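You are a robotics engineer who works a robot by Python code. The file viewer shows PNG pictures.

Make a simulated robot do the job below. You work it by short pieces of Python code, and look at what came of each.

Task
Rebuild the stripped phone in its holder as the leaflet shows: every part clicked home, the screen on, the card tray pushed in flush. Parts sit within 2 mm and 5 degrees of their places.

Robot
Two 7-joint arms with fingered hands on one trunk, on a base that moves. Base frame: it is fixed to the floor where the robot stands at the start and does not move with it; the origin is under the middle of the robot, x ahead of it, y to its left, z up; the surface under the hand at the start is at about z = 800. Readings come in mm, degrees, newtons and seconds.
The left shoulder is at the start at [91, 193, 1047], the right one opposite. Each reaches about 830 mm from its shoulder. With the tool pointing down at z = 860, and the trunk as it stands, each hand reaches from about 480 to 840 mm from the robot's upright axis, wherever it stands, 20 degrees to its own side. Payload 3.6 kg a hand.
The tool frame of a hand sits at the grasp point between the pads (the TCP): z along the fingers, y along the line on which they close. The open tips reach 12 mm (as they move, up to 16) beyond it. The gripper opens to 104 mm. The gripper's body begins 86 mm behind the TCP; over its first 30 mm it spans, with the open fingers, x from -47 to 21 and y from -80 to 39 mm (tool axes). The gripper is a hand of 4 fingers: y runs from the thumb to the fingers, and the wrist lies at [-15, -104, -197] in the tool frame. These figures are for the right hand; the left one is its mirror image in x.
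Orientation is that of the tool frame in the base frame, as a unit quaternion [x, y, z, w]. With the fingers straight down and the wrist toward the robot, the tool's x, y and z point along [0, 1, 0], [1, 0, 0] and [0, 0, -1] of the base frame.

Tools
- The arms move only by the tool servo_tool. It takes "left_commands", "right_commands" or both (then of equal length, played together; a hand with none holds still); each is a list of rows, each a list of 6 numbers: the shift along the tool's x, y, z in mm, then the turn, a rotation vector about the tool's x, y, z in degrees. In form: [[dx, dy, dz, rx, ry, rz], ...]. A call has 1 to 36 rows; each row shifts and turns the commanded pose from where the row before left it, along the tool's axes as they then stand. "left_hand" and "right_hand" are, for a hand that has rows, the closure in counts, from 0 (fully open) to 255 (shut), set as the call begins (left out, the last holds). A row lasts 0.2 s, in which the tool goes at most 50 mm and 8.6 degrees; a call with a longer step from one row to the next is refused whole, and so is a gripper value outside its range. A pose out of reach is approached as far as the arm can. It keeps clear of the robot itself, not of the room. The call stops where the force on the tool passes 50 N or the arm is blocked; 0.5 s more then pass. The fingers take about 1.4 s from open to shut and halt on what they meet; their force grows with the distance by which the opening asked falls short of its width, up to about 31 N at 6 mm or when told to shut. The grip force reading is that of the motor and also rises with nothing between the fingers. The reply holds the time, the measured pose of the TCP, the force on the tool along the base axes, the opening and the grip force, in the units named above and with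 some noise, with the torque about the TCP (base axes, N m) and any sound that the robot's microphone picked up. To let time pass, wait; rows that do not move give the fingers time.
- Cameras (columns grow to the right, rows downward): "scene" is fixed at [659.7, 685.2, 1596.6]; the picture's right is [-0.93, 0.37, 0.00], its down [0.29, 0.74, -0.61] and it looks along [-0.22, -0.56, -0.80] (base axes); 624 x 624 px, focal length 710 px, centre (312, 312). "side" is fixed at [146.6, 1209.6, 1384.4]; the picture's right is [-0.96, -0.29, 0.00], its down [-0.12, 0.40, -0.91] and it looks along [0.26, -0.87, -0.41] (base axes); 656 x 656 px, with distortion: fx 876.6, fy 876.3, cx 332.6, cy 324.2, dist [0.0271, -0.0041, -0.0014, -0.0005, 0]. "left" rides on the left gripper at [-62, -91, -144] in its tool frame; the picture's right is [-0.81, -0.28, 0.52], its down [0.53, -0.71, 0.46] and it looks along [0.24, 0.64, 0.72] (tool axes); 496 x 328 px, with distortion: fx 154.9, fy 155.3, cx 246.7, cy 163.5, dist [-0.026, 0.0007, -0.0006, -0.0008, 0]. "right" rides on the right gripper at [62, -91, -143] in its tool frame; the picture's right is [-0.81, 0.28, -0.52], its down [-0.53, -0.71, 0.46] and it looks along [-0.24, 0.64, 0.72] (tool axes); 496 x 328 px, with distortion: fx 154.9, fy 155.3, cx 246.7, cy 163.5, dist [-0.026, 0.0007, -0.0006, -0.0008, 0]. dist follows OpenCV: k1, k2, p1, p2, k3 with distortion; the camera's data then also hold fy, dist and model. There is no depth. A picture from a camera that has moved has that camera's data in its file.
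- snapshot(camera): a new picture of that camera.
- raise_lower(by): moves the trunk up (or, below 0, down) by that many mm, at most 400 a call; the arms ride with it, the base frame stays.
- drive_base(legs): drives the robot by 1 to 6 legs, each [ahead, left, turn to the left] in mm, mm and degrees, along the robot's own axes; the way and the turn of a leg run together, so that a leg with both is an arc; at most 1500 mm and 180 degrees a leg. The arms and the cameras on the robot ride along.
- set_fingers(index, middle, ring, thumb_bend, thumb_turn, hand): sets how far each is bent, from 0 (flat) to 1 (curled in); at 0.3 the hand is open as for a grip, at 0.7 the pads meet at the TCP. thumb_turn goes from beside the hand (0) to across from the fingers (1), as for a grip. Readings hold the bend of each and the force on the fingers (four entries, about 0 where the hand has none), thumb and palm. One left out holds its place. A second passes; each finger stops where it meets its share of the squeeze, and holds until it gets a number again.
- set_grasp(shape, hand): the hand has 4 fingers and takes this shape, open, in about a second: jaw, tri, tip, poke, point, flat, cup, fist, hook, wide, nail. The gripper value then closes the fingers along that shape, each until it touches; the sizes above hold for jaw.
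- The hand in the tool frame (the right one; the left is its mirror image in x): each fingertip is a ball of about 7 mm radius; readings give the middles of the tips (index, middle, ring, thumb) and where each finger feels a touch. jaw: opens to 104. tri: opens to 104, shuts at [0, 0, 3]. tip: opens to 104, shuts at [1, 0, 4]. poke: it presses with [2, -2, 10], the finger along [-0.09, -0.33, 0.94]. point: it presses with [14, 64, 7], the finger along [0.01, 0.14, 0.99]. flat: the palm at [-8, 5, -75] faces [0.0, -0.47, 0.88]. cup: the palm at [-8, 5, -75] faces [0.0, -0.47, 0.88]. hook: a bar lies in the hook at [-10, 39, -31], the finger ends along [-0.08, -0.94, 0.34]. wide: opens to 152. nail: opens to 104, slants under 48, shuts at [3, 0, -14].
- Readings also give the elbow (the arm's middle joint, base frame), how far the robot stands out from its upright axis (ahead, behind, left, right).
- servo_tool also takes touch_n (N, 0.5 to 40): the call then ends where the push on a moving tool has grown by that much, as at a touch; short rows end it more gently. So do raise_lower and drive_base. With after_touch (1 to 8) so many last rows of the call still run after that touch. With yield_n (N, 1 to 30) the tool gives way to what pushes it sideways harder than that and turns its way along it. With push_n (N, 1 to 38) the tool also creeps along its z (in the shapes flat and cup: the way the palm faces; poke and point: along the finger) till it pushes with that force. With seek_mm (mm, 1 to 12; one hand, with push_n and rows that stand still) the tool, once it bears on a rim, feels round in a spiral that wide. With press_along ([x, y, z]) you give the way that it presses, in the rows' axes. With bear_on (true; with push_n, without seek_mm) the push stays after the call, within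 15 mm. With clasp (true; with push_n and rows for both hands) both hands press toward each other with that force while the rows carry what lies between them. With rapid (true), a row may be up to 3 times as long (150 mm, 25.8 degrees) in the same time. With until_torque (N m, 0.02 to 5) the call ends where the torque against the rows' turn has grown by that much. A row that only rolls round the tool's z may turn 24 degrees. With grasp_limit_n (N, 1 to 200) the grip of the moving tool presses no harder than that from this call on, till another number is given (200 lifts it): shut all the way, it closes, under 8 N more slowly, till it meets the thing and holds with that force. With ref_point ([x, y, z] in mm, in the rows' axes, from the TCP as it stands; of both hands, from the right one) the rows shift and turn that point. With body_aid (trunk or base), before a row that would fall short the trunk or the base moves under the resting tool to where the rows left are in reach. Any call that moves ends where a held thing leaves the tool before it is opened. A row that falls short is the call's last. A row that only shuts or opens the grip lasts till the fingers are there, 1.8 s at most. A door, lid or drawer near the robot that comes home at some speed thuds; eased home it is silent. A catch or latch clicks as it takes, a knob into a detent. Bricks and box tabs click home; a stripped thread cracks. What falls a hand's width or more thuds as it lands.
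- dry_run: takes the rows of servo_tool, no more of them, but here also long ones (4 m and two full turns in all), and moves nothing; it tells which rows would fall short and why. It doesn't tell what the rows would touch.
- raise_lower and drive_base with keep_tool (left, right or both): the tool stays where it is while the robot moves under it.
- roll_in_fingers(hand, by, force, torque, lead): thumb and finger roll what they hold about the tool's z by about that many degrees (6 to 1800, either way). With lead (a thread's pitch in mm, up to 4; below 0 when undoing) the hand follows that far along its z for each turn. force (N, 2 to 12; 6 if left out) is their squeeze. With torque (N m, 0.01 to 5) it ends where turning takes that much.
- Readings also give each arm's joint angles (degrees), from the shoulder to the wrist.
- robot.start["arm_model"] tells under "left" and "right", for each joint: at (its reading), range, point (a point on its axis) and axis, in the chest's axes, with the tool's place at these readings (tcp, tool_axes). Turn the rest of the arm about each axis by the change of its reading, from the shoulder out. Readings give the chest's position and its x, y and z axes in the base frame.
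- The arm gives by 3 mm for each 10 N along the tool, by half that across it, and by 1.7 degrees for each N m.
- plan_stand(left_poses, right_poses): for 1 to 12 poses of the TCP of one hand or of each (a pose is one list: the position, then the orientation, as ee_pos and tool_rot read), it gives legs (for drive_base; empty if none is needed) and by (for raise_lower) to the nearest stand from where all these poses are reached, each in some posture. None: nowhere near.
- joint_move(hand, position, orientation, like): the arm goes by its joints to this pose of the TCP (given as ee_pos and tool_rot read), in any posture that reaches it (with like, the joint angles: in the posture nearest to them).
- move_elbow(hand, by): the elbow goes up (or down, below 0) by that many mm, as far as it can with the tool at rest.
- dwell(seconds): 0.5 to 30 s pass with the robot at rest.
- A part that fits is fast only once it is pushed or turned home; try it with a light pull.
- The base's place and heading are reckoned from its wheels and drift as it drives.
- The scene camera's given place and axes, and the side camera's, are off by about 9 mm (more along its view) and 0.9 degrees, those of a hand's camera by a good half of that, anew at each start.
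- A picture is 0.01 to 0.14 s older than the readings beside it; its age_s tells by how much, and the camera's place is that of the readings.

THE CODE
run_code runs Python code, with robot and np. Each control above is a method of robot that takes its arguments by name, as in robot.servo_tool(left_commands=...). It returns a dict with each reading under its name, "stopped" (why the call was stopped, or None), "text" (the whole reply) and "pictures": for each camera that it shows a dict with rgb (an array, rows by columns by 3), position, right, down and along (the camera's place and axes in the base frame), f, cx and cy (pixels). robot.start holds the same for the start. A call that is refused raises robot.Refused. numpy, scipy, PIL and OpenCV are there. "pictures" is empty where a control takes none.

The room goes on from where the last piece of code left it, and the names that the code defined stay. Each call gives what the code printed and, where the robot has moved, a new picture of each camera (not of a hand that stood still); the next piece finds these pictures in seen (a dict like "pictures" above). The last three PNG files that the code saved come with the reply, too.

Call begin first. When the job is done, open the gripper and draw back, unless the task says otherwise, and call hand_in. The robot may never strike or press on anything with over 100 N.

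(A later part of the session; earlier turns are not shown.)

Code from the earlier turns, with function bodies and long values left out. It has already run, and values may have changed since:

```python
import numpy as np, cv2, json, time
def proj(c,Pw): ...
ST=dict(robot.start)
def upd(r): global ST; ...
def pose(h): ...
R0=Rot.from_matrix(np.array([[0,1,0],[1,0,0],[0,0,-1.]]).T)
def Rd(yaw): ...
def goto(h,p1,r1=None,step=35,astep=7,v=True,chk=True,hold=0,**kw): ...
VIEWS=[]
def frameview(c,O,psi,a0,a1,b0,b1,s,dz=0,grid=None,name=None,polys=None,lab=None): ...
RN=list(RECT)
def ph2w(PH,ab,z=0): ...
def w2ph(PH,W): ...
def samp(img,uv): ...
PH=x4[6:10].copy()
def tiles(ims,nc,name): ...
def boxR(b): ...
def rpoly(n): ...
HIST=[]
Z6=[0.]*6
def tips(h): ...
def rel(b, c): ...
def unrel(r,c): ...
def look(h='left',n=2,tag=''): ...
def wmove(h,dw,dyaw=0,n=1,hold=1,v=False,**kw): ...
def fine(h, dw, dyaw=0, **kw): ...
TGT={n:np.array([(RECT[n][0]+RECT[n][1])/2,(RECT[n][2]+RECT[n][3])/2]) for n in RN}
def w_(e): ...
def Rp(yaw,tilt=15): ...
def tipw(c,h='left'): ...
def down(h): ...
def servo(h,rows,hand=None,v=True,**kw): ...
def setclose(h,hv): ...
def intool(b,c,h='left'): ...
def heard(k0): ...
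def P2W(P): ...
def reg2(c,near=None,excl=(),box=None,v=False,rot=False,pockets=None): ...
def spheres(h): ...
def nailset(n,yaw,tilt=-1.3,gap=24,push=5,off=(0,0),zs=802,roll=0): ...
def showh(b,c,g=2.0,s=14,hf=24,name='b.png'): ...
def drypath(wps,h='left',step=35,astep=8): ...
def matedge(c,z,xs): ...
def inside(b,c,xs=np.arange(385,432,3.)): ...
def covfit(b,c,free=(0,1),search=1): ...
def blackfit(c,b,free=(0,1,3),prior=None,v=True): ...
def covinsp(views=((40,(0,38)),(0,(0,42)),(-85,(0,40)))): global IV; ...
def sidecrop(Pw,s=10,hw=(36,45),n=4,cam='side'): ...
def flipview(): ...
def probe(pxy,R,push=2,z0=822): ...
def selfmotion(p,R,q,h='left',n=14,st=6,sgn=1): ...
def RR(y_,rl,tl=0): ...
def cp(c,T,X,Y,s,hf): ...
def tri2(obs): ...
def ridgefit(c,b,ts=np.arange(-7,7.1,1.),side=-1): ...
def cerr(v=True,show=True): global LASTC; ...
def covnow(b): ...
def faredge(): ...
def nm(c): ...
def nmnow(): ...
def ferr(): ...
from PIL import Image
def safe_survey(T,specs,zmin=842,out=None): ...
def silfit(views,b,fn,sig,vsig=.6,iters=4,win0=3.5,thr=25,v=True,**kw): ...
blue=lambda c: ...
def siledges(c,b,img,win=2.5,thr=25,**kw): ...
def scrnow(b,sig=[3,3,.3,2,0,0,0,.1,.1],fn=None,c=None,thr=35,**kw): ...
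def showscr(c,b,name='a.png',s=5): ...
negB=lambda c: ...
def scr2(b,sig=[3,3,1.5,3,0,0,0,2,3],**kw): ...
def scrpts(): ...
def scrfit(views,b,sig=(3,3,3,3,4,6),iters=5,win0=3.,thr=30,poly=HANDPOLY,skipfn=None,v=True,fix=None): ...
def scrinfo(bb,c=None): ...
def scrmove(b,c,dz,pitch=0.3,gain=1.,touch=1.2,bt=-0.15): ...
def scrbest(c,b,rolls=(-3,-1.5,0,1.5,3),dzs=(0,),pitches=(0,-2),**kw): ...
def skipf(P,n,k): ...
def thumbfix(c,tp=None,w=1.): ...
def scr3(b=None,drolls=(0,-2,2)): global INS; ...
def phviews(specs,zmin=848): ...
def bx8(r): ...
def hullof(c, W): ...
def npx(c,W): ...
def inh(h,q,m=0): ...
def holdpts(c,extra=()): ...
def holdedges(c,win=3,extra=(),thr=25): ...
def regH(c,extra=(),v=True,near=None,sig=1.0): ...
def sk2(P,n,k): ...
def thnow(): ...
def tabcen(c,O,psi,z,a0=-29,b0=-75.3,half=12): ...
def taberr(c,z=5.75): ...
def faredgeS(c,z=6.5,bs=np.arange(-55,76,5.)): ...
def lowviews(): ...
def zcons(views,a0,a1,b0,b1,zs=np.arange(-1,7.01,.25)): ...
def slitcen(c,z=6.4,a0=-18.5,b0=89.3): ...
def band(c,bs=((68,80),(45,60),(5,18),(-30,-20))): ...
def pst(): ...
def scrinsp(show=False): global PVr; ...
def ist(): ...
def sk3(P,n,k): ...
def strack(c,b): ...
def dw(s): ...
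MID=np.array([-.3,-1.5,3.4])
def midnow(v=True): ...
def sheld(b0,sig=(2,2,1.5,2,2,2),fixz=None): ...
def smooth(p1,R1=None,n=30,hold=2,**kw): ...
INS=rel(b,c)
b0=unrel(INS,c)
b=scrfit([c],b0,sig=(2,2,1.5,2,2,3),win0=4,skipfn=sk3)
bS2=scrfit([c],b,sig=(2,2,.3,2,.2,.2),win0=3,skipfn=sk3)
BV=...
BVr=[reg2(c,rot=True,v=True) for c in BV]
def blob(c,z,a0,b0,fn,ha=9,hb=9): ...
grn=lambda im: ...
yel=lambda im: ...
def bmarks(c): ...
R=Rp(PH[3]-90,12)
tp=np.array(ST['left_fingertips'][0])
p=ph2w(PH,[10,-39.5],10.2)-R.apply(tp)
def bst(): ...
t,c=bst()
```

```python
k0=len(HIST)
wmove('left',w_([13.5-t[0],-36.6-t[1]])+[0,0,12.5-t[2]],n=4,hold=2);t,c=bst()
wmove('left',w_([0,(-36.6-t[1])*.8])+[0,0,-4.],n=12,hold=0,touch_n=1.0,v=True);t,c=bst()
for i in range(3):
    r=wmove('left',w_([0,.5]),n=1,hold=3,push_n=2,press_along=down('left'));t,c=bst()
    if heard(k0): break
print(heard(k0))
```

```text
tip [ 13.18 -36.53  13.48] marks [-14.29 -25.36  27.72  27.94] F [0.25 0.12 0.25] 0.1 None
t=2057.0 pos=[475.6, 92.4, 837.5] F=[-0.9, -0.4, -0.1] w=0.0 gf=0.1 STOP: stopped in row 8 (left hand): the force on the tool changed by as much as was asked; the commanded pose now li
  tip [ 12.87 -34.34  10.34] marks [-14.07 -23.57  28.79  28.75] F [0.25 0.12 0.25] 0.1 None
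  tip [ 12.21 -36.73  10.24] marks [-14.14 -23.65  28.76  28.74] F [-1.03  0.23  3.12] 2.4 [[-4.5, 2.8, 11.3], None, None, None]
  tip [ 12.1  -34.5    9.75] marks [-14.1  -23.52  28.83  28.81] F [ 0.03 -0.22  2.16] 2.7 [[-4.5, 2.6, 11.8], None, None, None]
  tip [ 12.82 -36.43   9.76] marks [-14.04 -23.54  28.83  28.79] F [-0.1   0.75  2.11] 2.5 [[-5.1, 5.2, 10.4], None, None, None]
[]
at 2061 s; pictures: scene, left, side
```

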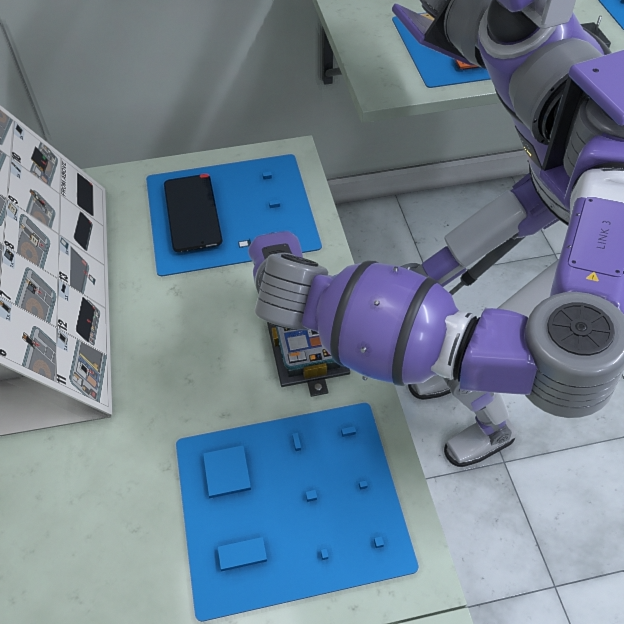

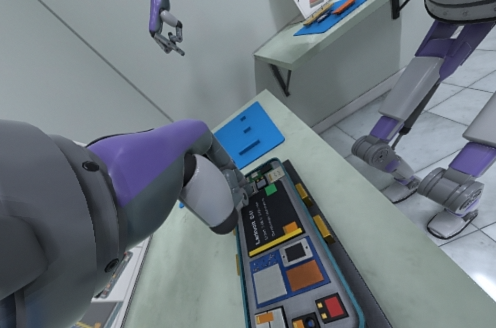

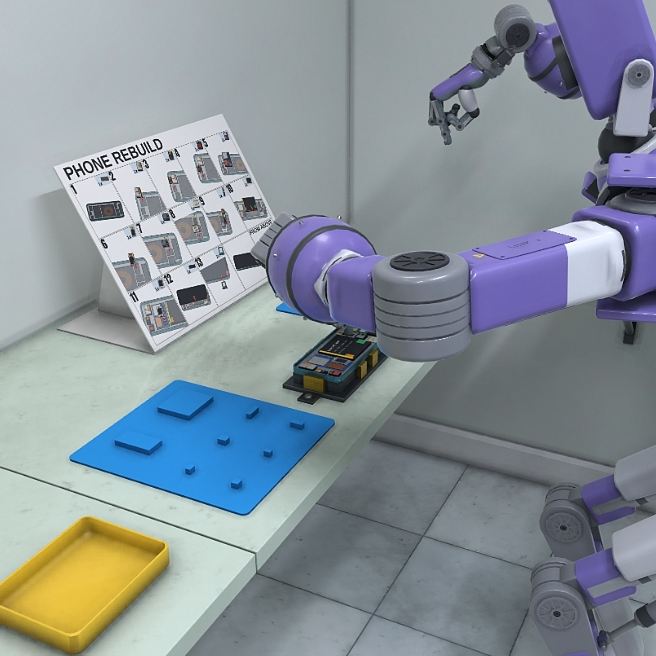

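```python
wmove('left',np.array([0,0,8.]),n=3,hold=1);t,c=bst();wmove('left',np.array([0,0,40.]),n=2,hold=0)
BV=phviews([((0,20),-85,(0,40)),((0,-20),-85,(0,40)),((0,30),-9,(0,42)),((0,-25),-9,(0,42)),((5,-55),-9,(0,42)),((0,-20),40,(0,38))])
BVr2=[reg2(c,rot=True) for c in BV]
for nm_,r in dict(text1=(8,24,0,24),text2=(8,24,-24,0),text3=(-8,8,-5,24),text4=(-8,8,-26,-5),green=(-26,-10,-30,-15),orange=(-24,-12,15,27),cover=(-25,-4,36,48)).items(): print(nm_,zcons(BVr2,*r,zs=np.arange(1,6,.1)))
tiles([frameview(BVr2[i],PH[:3],PH[3],-40,40,-70,95,5.5,dz=3.2,polys=[rpoly(n) for n in RN+['cover']]) for i in (0,1,3,5)],2,'a.png');print(heard(k0))
```

```text
tip [ 12.81 -35.9   16.28] marks [-14.2  -23.47  28.85  28.82] F [-0.1   0.75  2.11] 0.0 None
text1 (np.float64(3.300000000000002), np.float32(0.91), 6)
text2 (np.float64(3.300000000000002), np.float32(0.92), 6)
text3 (np.float64(3.200000000000002), np.float32(0.87), 6)
text4 (np.float64(3.200000000000002), np.float32(0.94), 5)
green (np.float64(3.100000000000002), np.float32(1.0), 5)
orange (np.float64(3.100000000000002), np.float32(0.97), 5)
cover (np.float64(2.6000000000000014), np.float32(0.95), 5)
[]
at 2072 s; pictures: scene, left, side, a.png
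```

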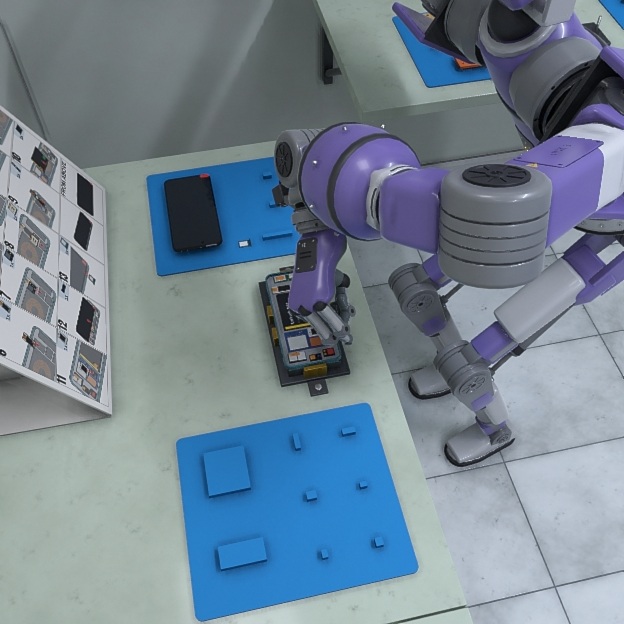

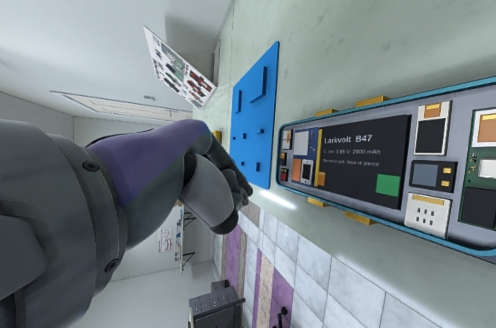

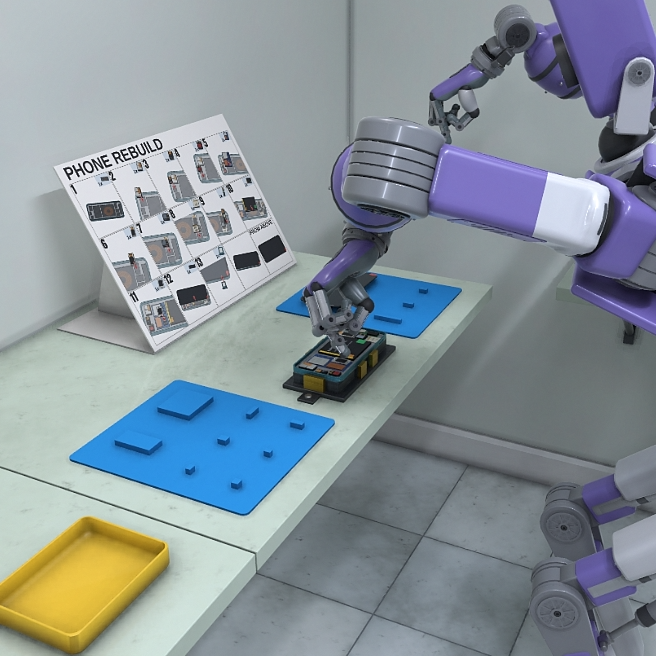

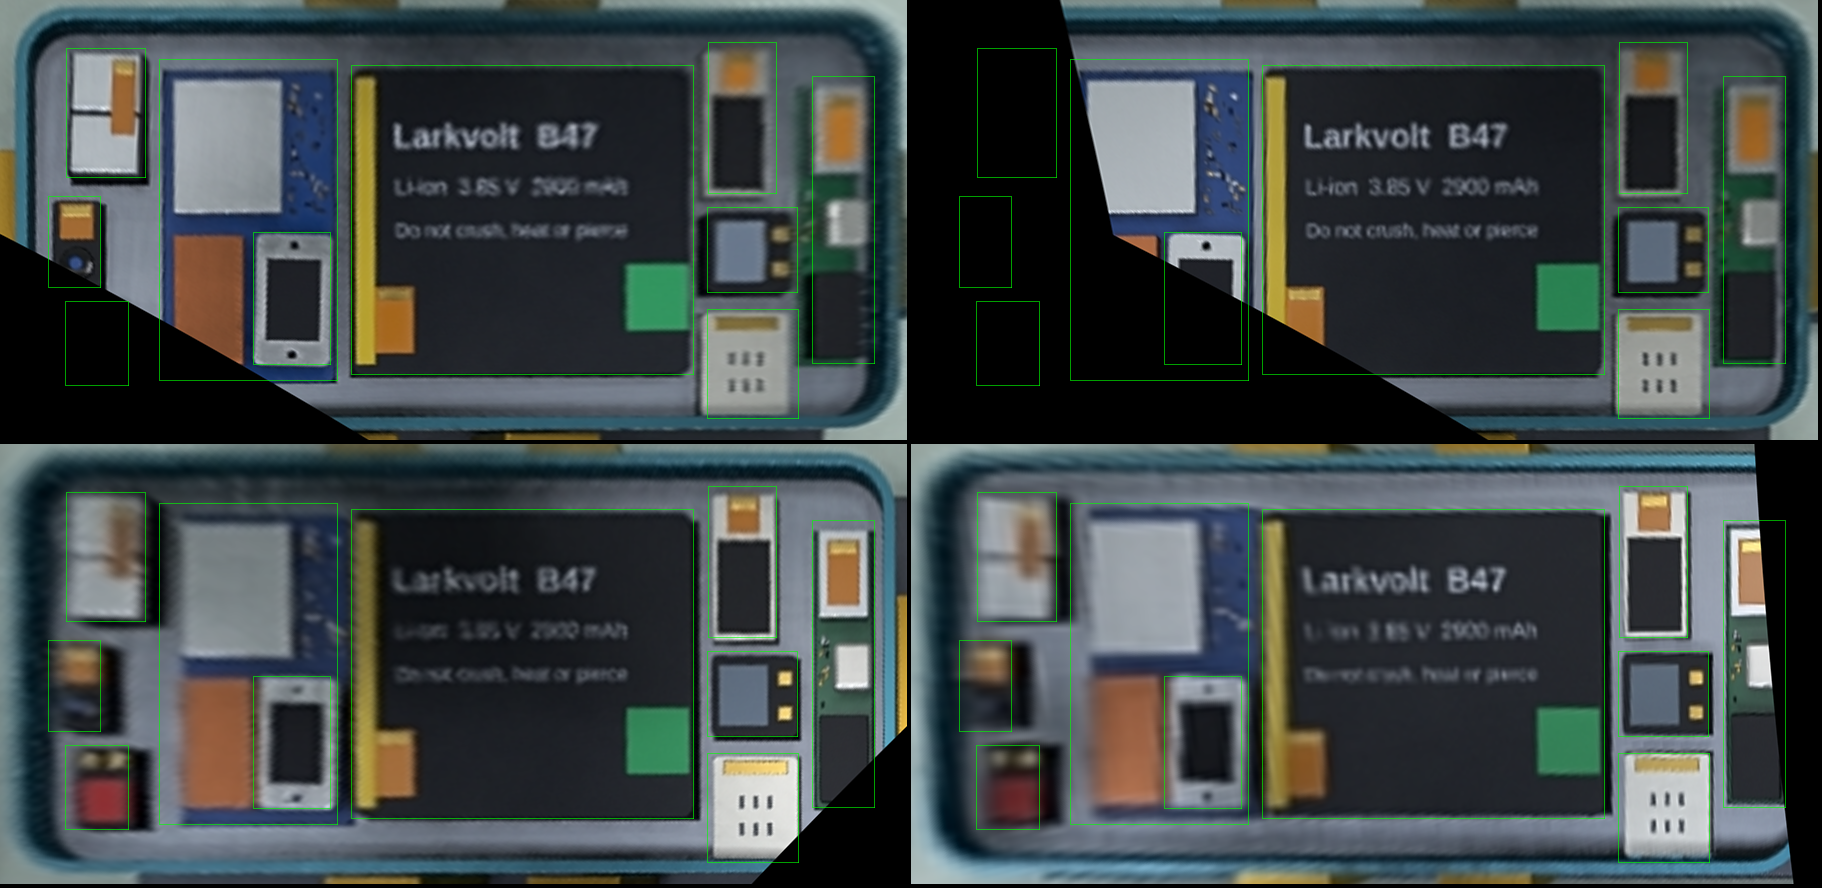

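```python
def poke_at(ab,ztop,forces=(2,3.5,5,8),yaw=None,tilt=10,regf=None,stop=True,lift=True):
    regf=regf or (lambda c:reg2(c,rot=True,near=ab))
    R=Rp(PH[3] if yaw is None else yaw,tilt);tp=np.array(ST['left_fingertips'][0]);p=ph2w(PH,ab,ztop+7.5)-R.apply(tp);k=len(HIST)
    p0=pose('left')[0]
    if np.linalg.norm(p0[:2]-p[:2])>8 and p0[2]<p[2]+12: wmove('left',np.array([0,0,p[2]+14-p0[2]]),n=3,hold=0)
    if np.linalg.norm(p0[:2]-p[:2])>8: goto('left',p+[0,0,max(14,min(45,p0[2]-p[2]))],R,v=False)
    goto('left',p+[0,0,4],R,step=8,hold=2,v=False);c=regf(look('left',3));t=w2ph(PH,tipw(c))
    wmove('left',w_([ab[0]-t[0],ab[1]-t[1]])+[0,0,ztop+9.7-t[2]],n=2,hold=2);c=regf(look('left',3));t=w2ph(PH,tipw(c));print('hover',t)
    wmove('left',np.array([0,0,-6.]),n=16,hold=0,touch_n=1.0)
    for f in forces:
        if stop and heard(k): break
        r=servo('left',[Z6]*5,push_n=f,press_along=down('left'),v=False);print('  push',f,r['left_mean force'],r.get('heard'))
    c=regf(look('left',3));print('  tip',w2ph(PH,tipw(c)))
    if lift: wmove('left',np.array([0,0,4.]),n=6,hold=2);wmove('left',np.array([0,0,10.]),n=2,hold=2)
    print('HEARD',heard(k));return c
goto('left',ph2w(PH,[0,5],55),Rd(0),v=False)
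c=poke_at((0,0),3.2)
```

```text
hover [ 0.92 -0.81 13.18]
t=2078.2 pos=[465.7, 129.4, 839.2] F=[0.2, 0.3, 0.1] w=0.0 gf=0.1 STOP: stopped in row 7 (left hand): the force on the tool changed by as much as was asked; the commanded pose now li
t=2079.3 pos=[465.9, 128.9, 839.4] F=[-1.5, -0.3, 3.3] w=0.0 gf=0.0 meanF=[-0.15, 0.1, 2.35] | left_touch: [[-4.8, 3.6, 11.0], None, None, None] | heard: snap
  push 2 [-0.15, 0.1, 2.35] snap
  tip [-1.25 -0.88 11.36]
HEARD [(2079.3, 'snap')]
at 2082 s; pictures: scene, left, side
```

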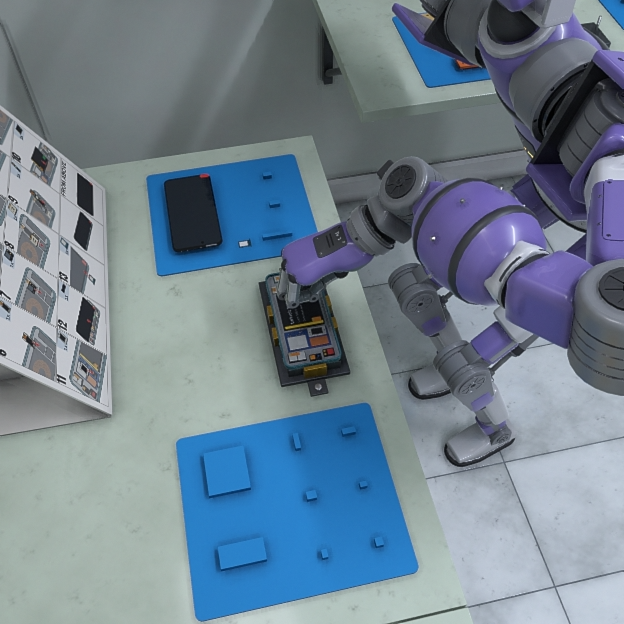

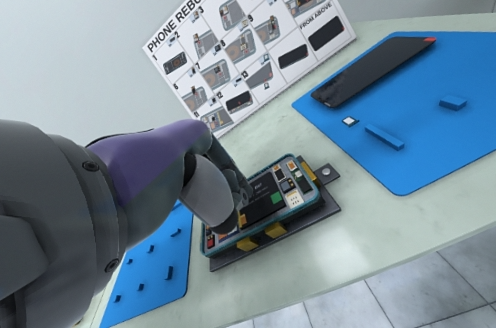

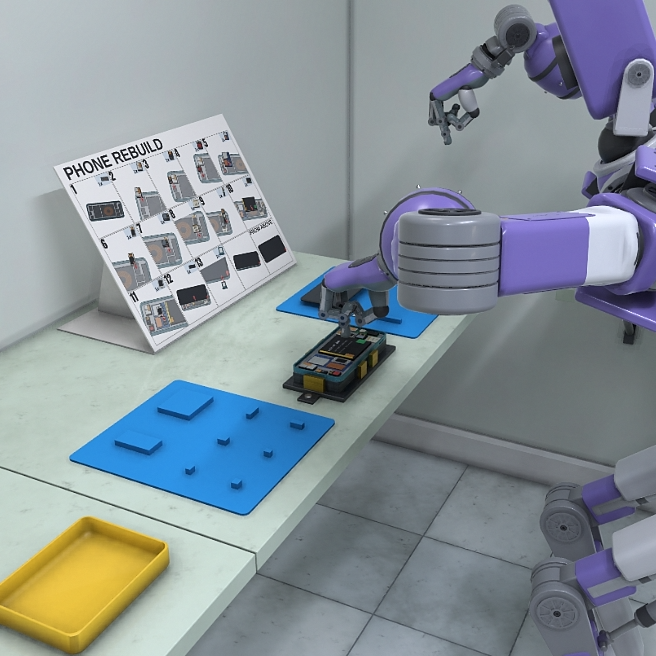

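```python
_snap0=robot.snapshot
SNDS=[]
def snap(cam,n=1,tag=''):
    ims=[];cs=[]
    for i in range(n):
        r=robot.snapshot(camera=cam)
        if 'heard' in r: print('HEARD in snapshot',r['heard']);HIST.append((cam,[],None,{},{k:x for k,x in r.items() if k!='pictures'}))
        c=r['pictures'][cam];ims.append(c['rgb'].astype(np.float32));cs.append(c)
    c=dict(cs[-1]);c['rgbf']=np.mean(ims,0);c['rgb']=np.clip(c['rgbf']+.5,0,255).astype(np.uint8)
    for k in ['position','right','down','along']: c[k]=np.mean([x[k] for x in cs],0)
    c['cam']=cam;c['tag']=tag;c['sd']=np.std([x['position'] for x in cs],0);c['id']=len(VIEWS)
    if cam in('left','right'): c['tp'],c['tr']=pose(cam)
    VIEWS.append(c);return c
print([k for k in robot.snapshot(camera='left')]);dw(2)
TOPZ=dict(rcam=3.3,fcam=2.5,ear=2.3,main=1.7,vib=2.2,grey=2.8,sim=1.5,usb=1.6,cover=2.7,batt=3.2)
k1=len(HIST)
for n,ab in (('rcam',TGT['rcam']),('fcam',TGT['fcam']),('ear',TGT['ear']),('main',(8,52))):
    print('==',n);c=poke_at(ab,TOPZ[n],forces=(3,5.5),yaw=-45,tilt=27,stop=False)
print(heard(k1))
```

```text
['stopped', 'text', 'taken', 'pictures']
== rcam
hover [18.6  74.94 12.93]
t=2089.2 pos=[496.8, 203.7, 838.9] F=[0.3, 0.2, 1.4] w=0.0 gf=0.1 STOP: stopped in row 5 (left hand): the force on the tool changed by as much as was asked; the commanded pose now li | left_touch: [[-3.6, -3.7, 7.3], None, None, None]
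  push 3 [-0.45, 0.55, 2.36] None
  push 5.5 [-0.59, 0.71, 4.75] None
  tip [21.19 74.06 10.52]
HEARD []
== fcam
hover [-2.89 81.65 11.74]
t=2099.9 pos=[475.8, 212.5, 837.4] F=[-0.1, 0.7, 0.9] w=0.0 gf=0.1 STOP: stopped in row 7 (left hand): the force on the tool changed by as much as was asked; the commanded pose now li | left_touch: [[-2.1, -1.9, 9.3], None, None, None]
  push 3 [-0.35, -0.05, 2.51] None
  push 5.5 [-0.08, 0.23, 4.41] None
  tip [-2.35 81.82  9.4 ]
HEARD []
== ear
hover [-22.94  76.95  12.89]
t=2110.7 pos=[456.6, 210.7, 838.2] F=[-0.5, -0.4, 0.7] w=0.0 gf=0.0 STOP: stopped in row 8 (left hand): the force on the tool changed by as much as was asked; the commanded pose now li | left_touch: [[-2.7, -1.5, 9.4], None, None, None]
  push 3 [-0.26, 0.08, 1.9] None
  push 5.5 [0.14, -0.02, 5.09] None
  tip [-21.33  78.06   8.81]
HEARD []
== main
hover [ 7.6  51.8  11.19]
t=2121.3 pos=[483.7, 180.5, 837.2] F=[-0.4, -0.3, 1.1] w=0.0 gf=0.0 STOP: stopped in row 8 (left hand): the force on the tool changed by as much as was asked; the commanded pose now li | left_touch: [[-1.9, -2.1, 10.2], None, None, None]
  push 3 [0.12, 0.19, 2.69] None
  push 5.5 [-0.07, 1.05, 5.1] None
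  tip [ 9.06 49.59 10.95]
HEARD []
[]
at 2127 s; pictures: scene, left, side
```

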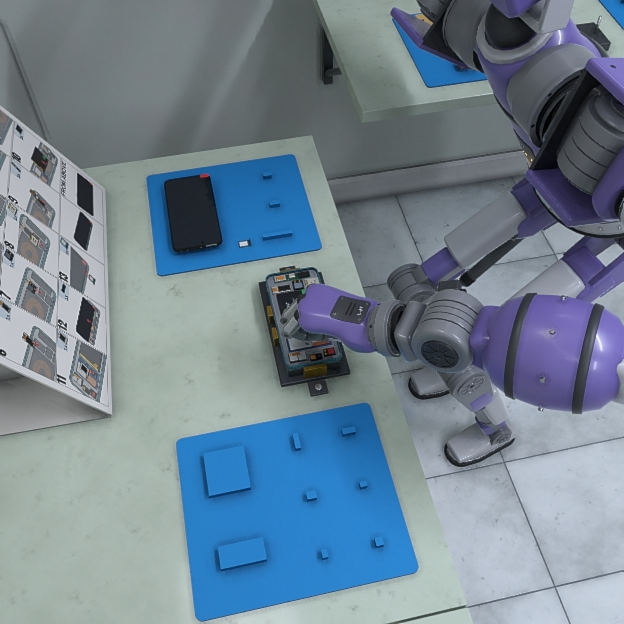

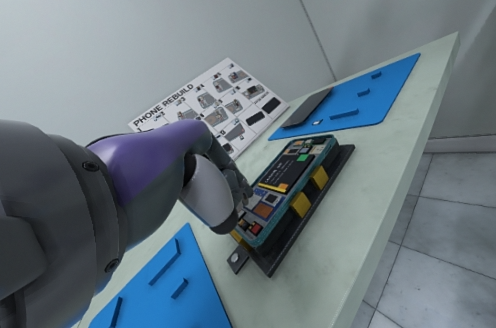

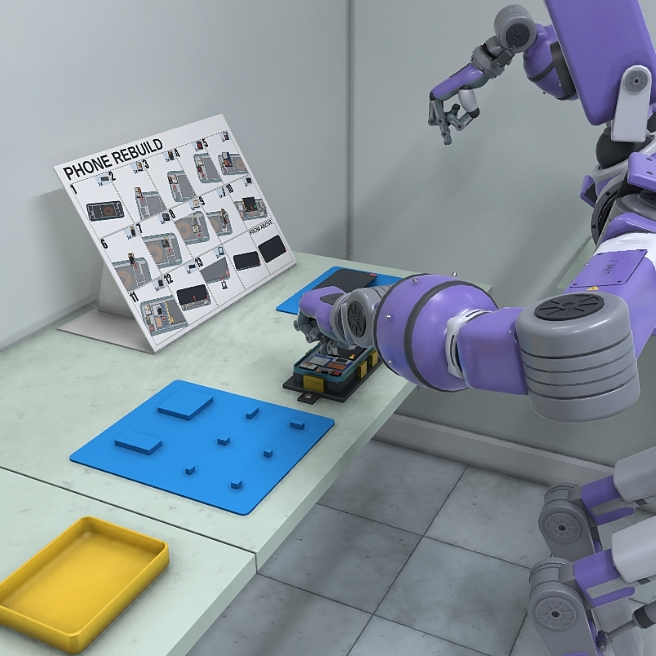

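```python
for n,ab in (('vib',(18,-41)),('grey',TGT['grey']),('sim',(-25,-42.5)),('usb',(0,-57.8)),('batt',(0,0)),('cover',TGT['cover'])):
    print('==',n);c=poke_at(ab,TOPZ[n],forces=(3,5.5),yaw=-45,tilt=27,stop=False)
print(heard(k1))
```

```text
== vib
hover [ 18.56 -42.36  12.63]
t=2133.1 pos=[478.3, 87.3, 838.0] F=[1.3, -0.6, 1.3] w=0.0 gf=0.1 STOP: stopped in row 11 (left hand): the force on the tool changed by as much as was asked; the commanded pose now l | left_touch: [[-1.9, -2.2, 7.3], None, None, None]
  push 3 [0.24, -0.85, 2.22] None
  push 5.5 [-0.89, 0.54, 5.0] None
  tip [ 19.08 -40.73   8.87]
HEARD []
== grey
hover [ -4.03 -41.11  12.92]
t=2143.9 pos=[455.6, 93.3, 838.0] F=[-0.5, 0.8, 2.1] w=0.0 gf=0.0 STOP: stopped in row 9 (left hand): the force on the tool changed by as much as was asked; the commanded pose now li | left_touch: [[-1.5, -1.3, 9.0], None, None, None]
  push 3 [-0.15, 0.42, 2.44] None
  push 5.5 [0.39, 0.56, 4.98] None
  tip [ -3.5  -41.37   9.03]
HEARD []
== sim
DRY: left hand would fall short: row 1 (row 1: joint 4 at its end (1 is at the shoulder); short by 4.0 mm and 0.0 degrees; the last pose is in reach with the trunk moved by 50.0 mm; with body_aid the robot looks for a place from which the rows are in reach)
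left fingertips at the last pose, as now bent (base frame): [[436.0, 89.0, 849.0], [425.0, 115.0, 892.0], [432.0, 131.0, 897.0], [416.0, 103.0, 886.0]]
Traceback (most recent call last):
  File "code349", line 3, in <module>
    print('==',n);c=poke_at(ab,TOPZ[n],forces=(3,5.5),yaw=-45,tilt=27,stop=False)
                    ~~~~~~~^^^^^^^^^^^^^^^^^^^^^^^^^^^^^^^^^^^^^^^^^^^^^^^^^^^^^^
  File "code347", line 7, in poke_at
    if np.linalg.norm(p0[:2]-p[:2])>8: goto('left',p+[0,0,max(14,min(45,p0[2]-p[2]))],R,v=False)
                                       ~~~~^^^^^^^^^^^^^^^^^^^^^^^^^^^^^^^^^^^^^^^^^^^^^^^^^^^^^
  File "code5", line 20, in goto
    print('DRY:',o['text']);raise RuntimeError('unreachable')
                            ^^^^^^^^^^^^^^^^^^^^^^^^^^^^^^^^^
RuntimeError: unreachable
at 2150 s; pictures: scene, left, side
```

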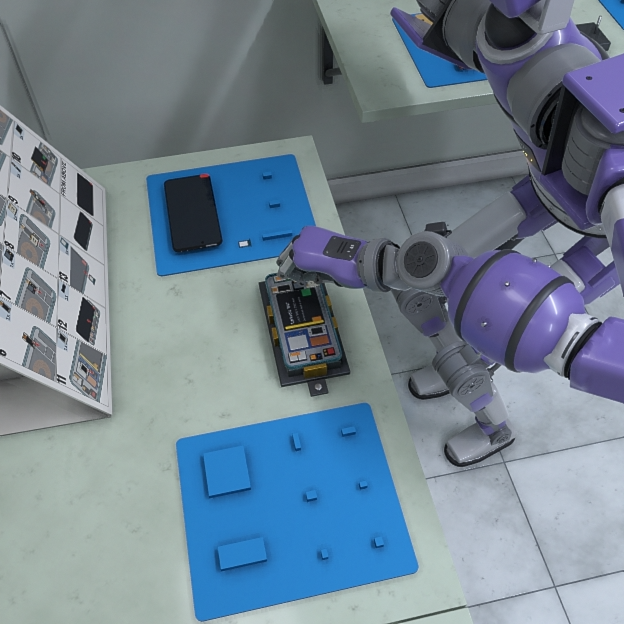

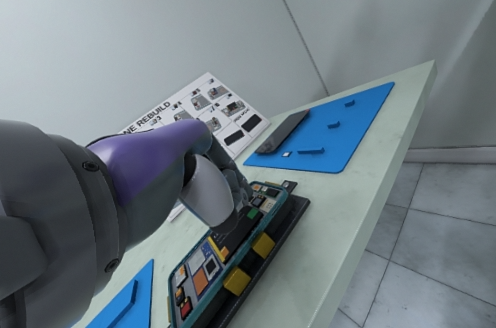

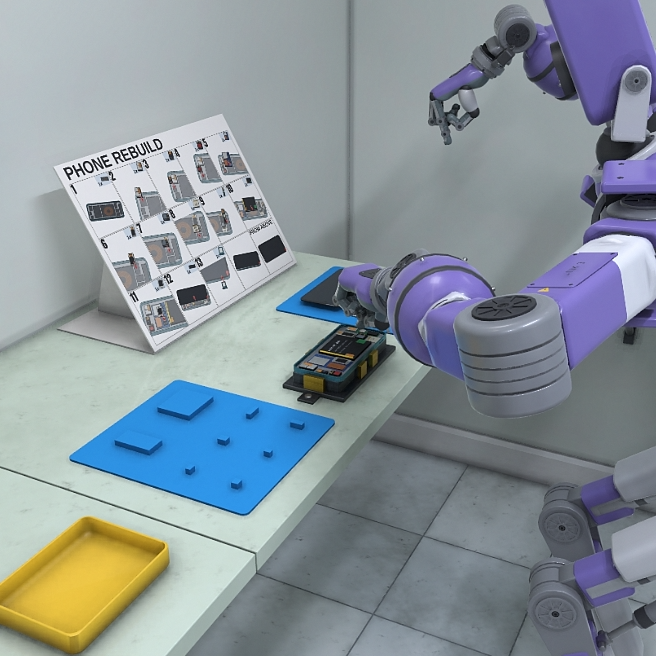

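```python
wmove('left',np.array([0,0,14.]),n=2,hold=0);goto('left',pose('left')[0],Rp(-90,22),v=False)
for n,ab,yw,tl in (('sim',(-25,-42.5),-90,22),('usb',(0,-57.3),-90,22),('batt',(0,0),-60,25),('cover',TGT['cover'],-60,25)):
    print('==',n);c=poke_at(ab,TOPZ[n],forces=(3,5.5),yaw=yw,tilt=tl,stop=False)
print(heard(k1))
```

```text
== sim
hover [-24.96 -42.53  11.35]
t=2158.3 pos=[436.3, 90.8, 837.2] F=[-0.4, -0.6, 1.2] w=0.0 gf=0.0 STOP: stopped in row 13 (left hand): the force on the tool changed by as much as was asked; the commanded pose now l | left_touch: [[-3.8, 2.2, 10.2], None, None, None]
  push 3 [-0.43, -0.4, 2.79] None
  push 5.5 [0.01, -0.66, 5.2] None
  tip [-23.79 -43.88   7.69]
HEARD []
== usb
hover [  0.49 -57.58  10.85]
t=2168.4 pos=[459.0, 73.2, 839.8] F=[-0.1, 0.6, 0.4] w=0.0 gf=0.1 STOP: stopped in row 4 (left hand): the force on the tool changed by as much as was asked; the commanded pose now li | left_touch: [[-2.1, -2.5, 8.6], None, None, None]
  push 3 [-0.05, 0.27, 2.62] None
  push 5.5 [0.19, 0.61, 5.01] None
  tip [  1.13 -58.35   9.71]
HEARD []
== batt
hover [-0.09 -0.38 13.01]
t=2179.8 pos=[469.0, 131.2, 839.1] F=[0.6, 0.4, 0.3] w=0.0 gf=0.1 STOP: stopped in row 6 (left hand): the force on the tool changed by as much as was asked; the commanded pose now li | left_touch: [[-2.2, -2.0, 9.5], None, None, None]
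  push 3 [-0.83, 0.58, 2.15] None
  push 5.5 [-0.32, 0.2, 4.66] None
  tip [ 1.87 -0.72 11.58]
HEARD []
== cover
hover [-14.3   41.31  13.42]
t=2189.9 pos=[459.5, 175.3, 838.2] F=[-0.4, 0.1, 1.2] w=0.0 gf=0.1 STOP: stopped in row 8 (left hand): the force on the tool changed by as much as was asked; the commanded pose now li | left_touch: [[-1.9, -3.9, 7.4], None, None, None]
  push 3 [-0.54, 0.12, 2.47] None
  push 5.5 [-0.85, 0.73, 5.32] None
  tip [-14.9   41.69  10.46]
HEARD []
[]
at 2195 s; pictures: scene, left, side
```

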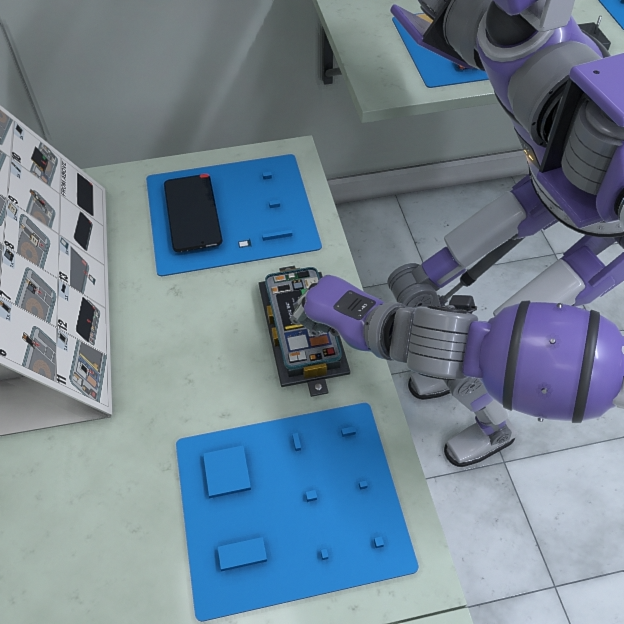

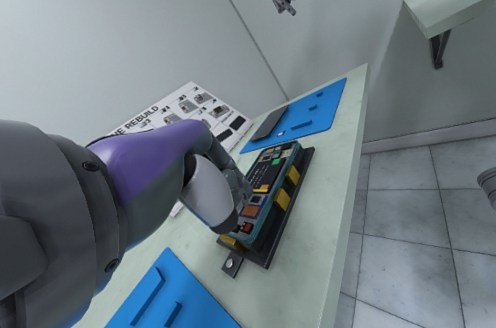

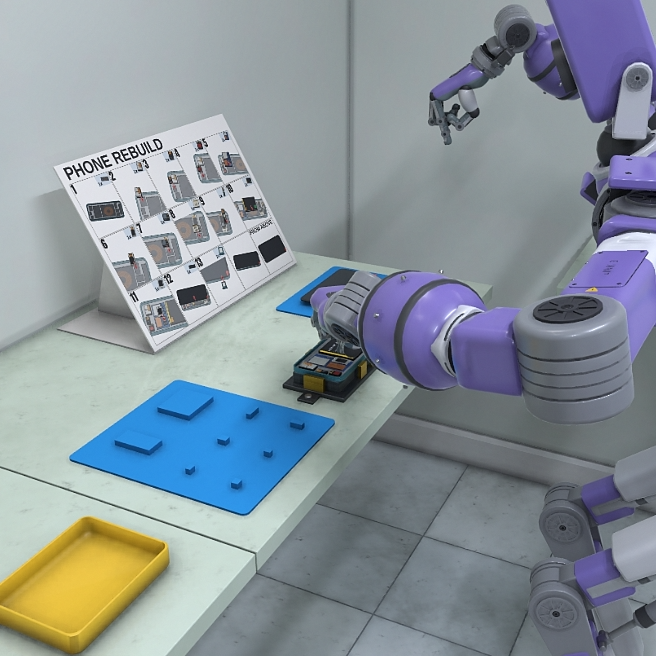

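```python
wmove('left',np.array([0,0,25.]),n=2,hold=0)
goto('left',[520,60,880],Rd(-20),v=False)
Rg=RR(bS2[3],0,-.6);goto('left',[bS2[0],bS2[1],862],Rg,v=False)
upd(robot.set_grasp(shape='tip',hand='left'));dw(.8);setclose('left',40);dw(.5);print(ST['left_fingertips'])
bS2[2]=810.3;bS2[7:]=0
def spos(b0):
    c=look('left',4);b=scrfit([c],b0,sig=(2,2,1,1.5,.2,.2),win0=3,skipfn=sk3,v=False);it=intool(b,c);R=pose('left')[1]
    print('in tool',it,'rel',((R*R0.inv()).inv()*boxR(b)).as_euler('ZYX',degrees=True),'z',b[2].round(1),pose('left')[0],tips('left'));return it,b,c
WANT=np.array([-.1,-1.3,4.6])
goto('left',bS2[:3]-Rg.apply(WANT)+[0,0,12],Rg,step=12,hold=2,v=False);it,b,c=spos(bS2)
d=pose('left')[1].apply(it-WANT);wmove('left',d+[0,0,3.],n=4,hold=2);it,b,c=spos(bS2)
d=pose('left')[1].apply(it-WANT);wmove('left',d,n=5,hold=2,touch_n=1.5);it,b,c=spos(bS2)
for i in range(3):
    e=it-WANT
    if abs(e[2])<.35 and abs(e[0])<.5 and abs(e[1])<1: break
    fine('left',pose('left')[1].apply(e)*.8);it,b,c=spos(bS2)
```

```text
[[0.7, 46.4, 6.2], [8.9, -3.9, -54.9], [25.2, -5.9, -61.9], [-0.9, -47.5, 4.7]]
in tool [-2.01 -2.82 15.14] rel [-0.38  0.6   0.2 ] z 810.1 [ 554.1 -121.8  825.1] idx [ 0.7 46.4  6.2] th [ -0.9 -47.5   4.7] ff [0.0, 0.1, 0.0, 0.0, 0.0, 0.1]
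in tool [ 0.99 -0.79  8.04] rel [-0.3   0.53  0.2 ] z 810.6 [ 552.2 -126.1  819.2] idx [ 0.7 46.4  6.2] th [ -0.9 -47.5   4.7] ff [0.1, 0.1, 0.0, 0.0, 0.0, 0.1]
in tool [-0.13 -1.04  5.11] rel [-0.32  0.57  0.21] z 810.9 [ 553.5 -124.5  815.9] idx [ 0.7 46.4  6.2] th [ -0.9 -47.5   4.7] ff [0.1, 0.0, 0.0, 0.0, 0.1, 0.0]
in tool [-0.33 -1.11  4.48] rel [-0.36  0.53  0.17] z 810.8 [ 553.1 -123.3  815.8] idx [ 0.7 46.4  6.2] th [ -0.9 -47.5   4.7] ff [0.1, 0.1, 0.0, 0.0, 0.6, 0.1]
at 2212 s; pictures: scene, left, side
```

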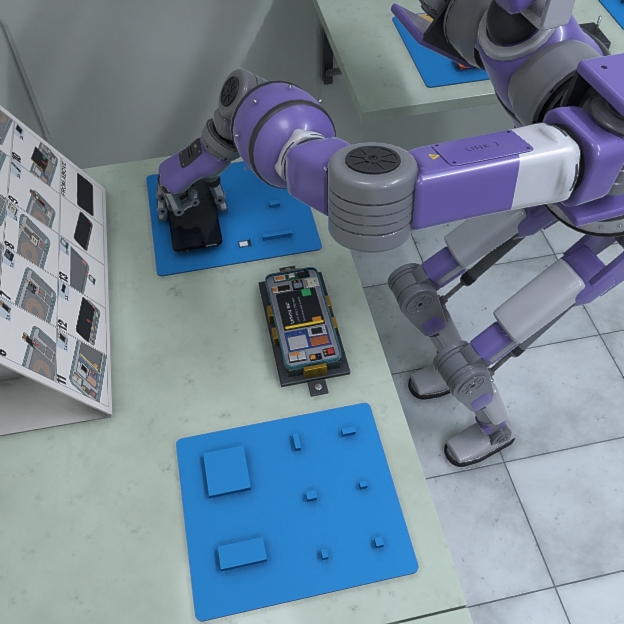

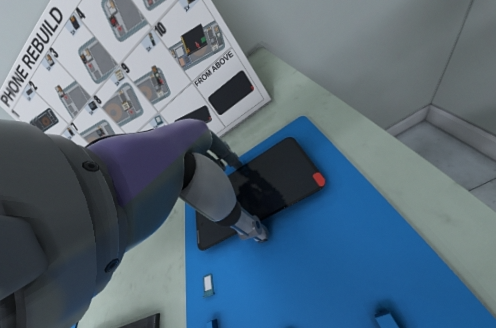

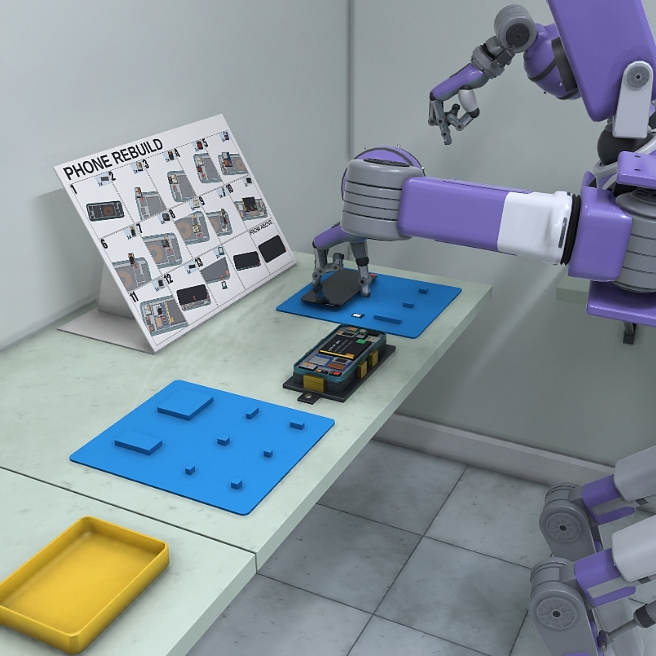

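```python
import inspect as _insp
print(pose('left')[0], tips('left'), bS2, WANT, MID)
print(R0.as_euler('ZYX',degrees=True))
```

```text
[ 553.1 -123.3  815.8] idx [ 0.7 46.4  6.2] th [ -0.9 -47.5   4.7] ff [0.1, 0.1, 0.0, 0.0, 0.6, 0.1] [ 551.22 -123.88  810.3    -8.69   75.2   159.1     1.75    0.      0.  ] [-0.1 -1.3  4.6] [-0.3 -1.5  3.4]
[ 90.   0. 180.]
at 2212 s; pictures: none, as the robot has not moved
```

```python
k0=len(HIST)
r=wmove('left',np.array([0,0,6.]),n=4,hold=1);print(tips('left'))
r=wmove('left',np.array([0,0,22.]),n=4,hold=2);print(tips('left'))
r=upd(robot.set_grasp(shape='tip',hand='left'));print(tips('left'))
r=servo('left',[Z6]*5,hand=40,v=False);print(tips('left'),pose('left')[0])
it,b,c=spos(bS2);print(b)
```

```text
t=2213.3 pos=[552.5, -123.2, 815.7] F=[-0.9, -0.8, 0.1] w=92.1 gf=3.7 STOP: stopped in row 3 (left hand): the held thing left the tool; the commanded pose is now the measured one
idx [ 0.7 46.4  6.2] th [ -0.9 -47.5   4.7] ff [0.0, 0.0, 0.0, 0.0, 0.1, 0.0]
idx [ 0.7 46.4  6.2] th [ -0.9 -47.5   4.7] ff [0.0, 0.0, 0.0, 0.0, 0.1, 0.0]
idx [ 0.1 57.7  2.6] th [  0.2 -59.6   0.8] ff [0.0, 0.0, 0.1, 0.0, 0.1, 0.0]
idx [-0.8 44.9  6.6] th [ -0.6 -45.9   4.2] ff [0.0, 0.0, 0.1, 0.0, 0.1, 0.0] [ 551.  -123.9  837.3]
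in tool [ 0.26 -1.73 26.44] rel [-0.35  0.66  0.24] z 810.9 [ 551.  -123.9  837.3] idx [-0.8 44.9  6.6] th [ -0.6 -45.9   4.2] ff [0.0, 0.0, 0.1, 0.0, 0.1, 0.0]
[ 550.44 -123.51  810.89   -9.02   75.2   159.1     1.75    0.      0.13]
at 2222 s; pictures: scene, left, side
```

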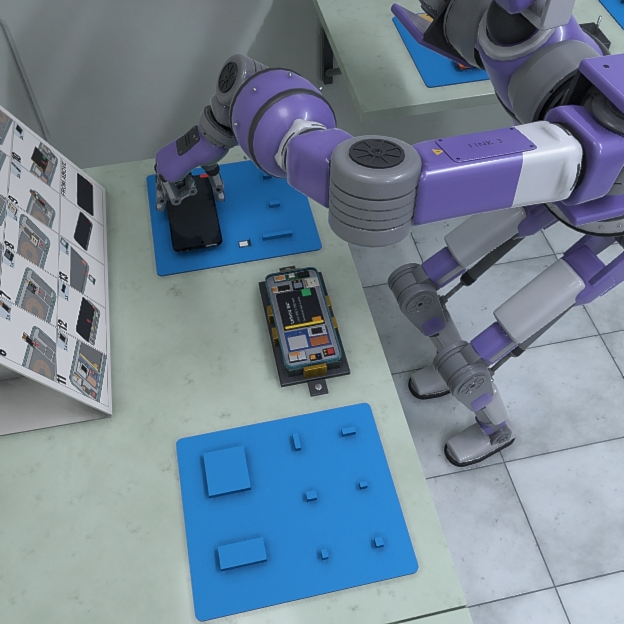

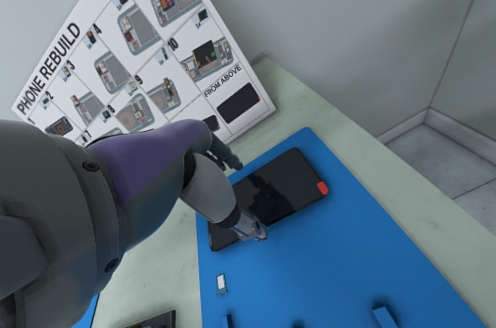

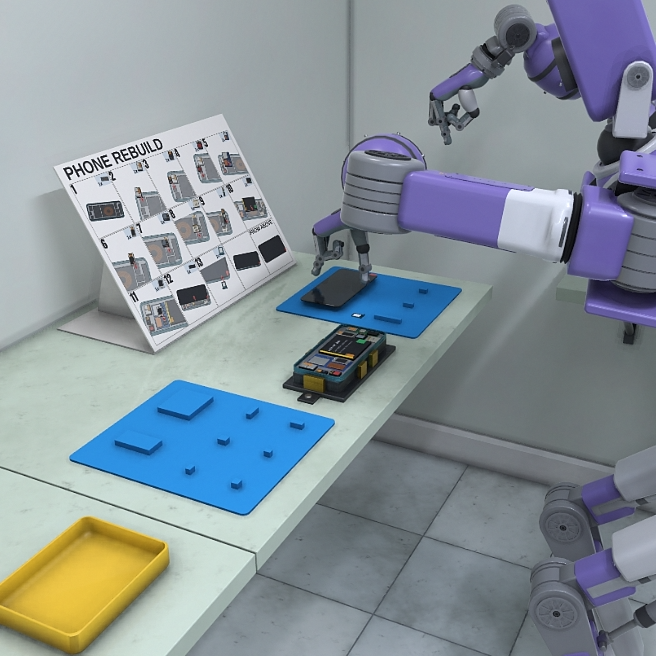

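```python
for i,x in enumerate(HIST):
    if x[2] is not None and x[4].get('time',0)>1450 and x[0]=='left':
        t=np.array(x[4]['left_fingertips']);print(i,x[4]['time'],'hv',x[2],x[3],'rows',len(x[1]),'idx',t[0],'th',t[3],np.round(x[4]['left_ee_pos'],1),x[4].get('left_finger forces'))
```

```text
827 1491.5 hv 212 {} rows 1 idx [ -3.4  16.  -13.5] th [ -2.3 -17.8 -14.8] [491.5 379.4 864.9] [0.0, 0.0, 0.1, 0.0, 0.1, 0.1]
829 1493.6 hv 215 {} rows 1 idx [ -3.4  16.  -13.5] th [ -1.9 -17.1 -15.3] [483.9 370.6 831. ] [0.0, 0.0, 0.1, 0.0, 0.1, 0.0]
834 1500.5 hv 255 {'push_n': 4, 'grasp_limit_n': 2} rows 7 idx [ -2.9  10.4 -14.3] th [ -2.1 -14.4 -15.4] [480.8 369.7 795.2] [3.8, 0.0, 0.1, 0.0, 4.0, 0.1]
837 1506.6 hv 205 {'push_n': 1} rows 4 idx [ -3.   15.6 -13.5] th [ -3.  -18.5 -16.1] [497.5 345.5 794.9] [0.1, 0.0, 0.1, 0.0, 1.9, 0.0]
844 1518.6 hv 218 {} rows 1 idx [-0.1 12.2  3.8] th [  0.1 -15.7   2.7] [490.4 358.5 866.3] [0.0, 0.1, 0.1, 0.0, 0.1, 0.0]
850 1528.1 hv 255 {'push_n': 3.5, 'press_along': [0.11585171220985789, 0.0036462570331034913, 0.9932598278334288], 'grasp_limit_n': 2.5} rows 7 idx [-2.2  8.5  5.3] th [  0.  -12.    3.6] [495.4 344.3 815.7] [5.4, 0.0, 0.0, 0.1, 2.9, 0.0]
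861 1543.7 hv 220 {} rows 5 idx [-0.2 14.2  4.3] th [ -0.1 -15.4   2.4] [463.7 171.8 840.6] [0.0, 0.0, 0.1, 0.1, 0.0, 0.0]
869 1561.2 hv 223 {} rows 1 idx [-1.2 11.8  2.5] th [ -0.1 -15.2   3. ] [500.6 177.1 873.1] [0.1, 0.1, 0.0, 0.0, 0.0, 0.0]
924 1640.8 hv 70 {} rows 1 idx [-9.4 45.1  3.8] th [ -0.4 -45.9   3. ] [ 551.6 -123.   877.6] [0.0, 0.1, 0.0, 0.0, 0.1, 0.0]
925 1642.4 hv 40 {} rows 1 idx [-8.6 50.7  4.3] th [ -0.5 -51.6   3.1] [ 551.6 -123.   877.6] [0.1, 0.0, 0.0, 0.1, 0.0, 0.0]
933 1654.9 hv 255 {'grasp_limit_n': 7} rows 8 idx [-8.7 40.8  4.1] th [  0.3 -43.6   3.3] [ 550.6 -123.5  814.2] [3.2, 3.3, 0.0, 0.1, 6.7, 0.1]
947 1681.9 hv 255 {'grasp_limit_n': 3.5} rows 4 idx [-7.9 40.   4. ] th [  1.3 -41.6   3.3] [467.5 140.3 844.9] [2.8, 0.0, 0.0, 0.0, 3.0, 0.0]
951 1689.1 hv 32 {} rows 5 idx [-9.3 52.4  3. ] th [ -0.1 -53.5   3.4] [464.9 141.4 841.4] [0.1, 0.1, 0.0, 0.0, 0.0, 0.1]
954 1692.9 hv 200 {} rows 1 idx [-8.2 18.7  4. ] th [  0.2 -20.    2.2] [465.4 143.2 881.4] [0.0, 0.0, 0.0, 0.0, 0.1, 0.0]
969 1721.0 hv 230 {} rows 1 idx [-0.5 11.8  3.9] th [  0.7 -13.7   2.8] [476.5 138.8 876.1] [0.0, 0.0, 0.1, 0.1, 0.0, 0.0]
980 1745.7 hv 0 {} rows 1 idx [-0.1 57.7  1.8] th [  0.1 -58.9   0.9] [508.4 172.7 887.1] [0.0, 0.1, 0.0, 0.0, 0.0, 0.1]
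993 1782.0 hv 230 {} rows 1 idx [-1.5  7.9  2.8] th [  0.4 -12.    2.2] [484.9 180.  886.5] [0.1, 0.1, 0.1, 0.1, 0.0, 0.0]
1001 1800.5 hv 0 {} rows 1 idx [ 0.3 57.6  1.6] th [  0.5 -58.8   2.2] [476.7 106.6 887.3] [0.1, 0.1, 0.1, 0.0, 0.0, 0.1]
1013 1834.7 hv 230 {} rows 1 idx [-0.9  7.6  3.7] th [ -0.3 -11.3   2.1] [468.2  95.9 887.9] [0.0, 0.0, 0.1, 0.0, 0.1, 0.1]
1108 1988.1 hv 70 {} rows 1 idx [-0.3 43.6  3.9] th [ -0.6 -46.7   2.9] [471.7 139.2 872.2] [0.1, 0.0, 0.0, 0.1, 0.0, 0.0]
1109 1989.7 hv 40 {} rows 1 idx [ 0.1 49.8  3.8] th [ -0.1 -52.6   3.2] [471.7 139.2 872.2] [0.0, 0.0, 0.0, 0.1, 0.0, 0.1]
1115 1999.5 hv 255 {'grasp_limit_n': 4} rows 8 idx [ 0.  41.5  4.2] th [ -0.3 -43.9   2.8] [469.4 140.5 835.6] [3.5, 0.0, 0.0, 0.0, 4.0, 0.0]
1123 2026.5 hv 40 {} rows 4 idx [ 0.2 50.7  4. ] th [  0.3 -51.9   2.3] [ 552.1 -123.6  815.9] [0.0, 0.0, 0.0, 0.0, 0.0, 0.0]
1127 2032.3 hv 230 {} rows 1 idx [-0.8  6.9  2.7] th [  0.4 -10.8   2. ] [509.1 141.5 888.2] [0.0, 0.0, 0.0, 0.0, 0.1, 0.0]
1253 2206.4 hv 40 {} rows 1 idx [ 0.7 46.4  6.2] th [ -0.9 -47.5   4.7] [ 549.5 -126.1  862.6] [0.0, 0.0, 0.0, 0.1, 0.0, 0.1]
1260 2221.5 hv 40 {} rows 5 idx [-0.8 44.9  6.6] th [ -0.6 -45.9   4.2] [ 551.  -123.9  837.3] [0.0, 0.0, 0.1, 0.0, 0.1, 0.0]
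at 2222 s; pictures: none, as the robot has not moved
```

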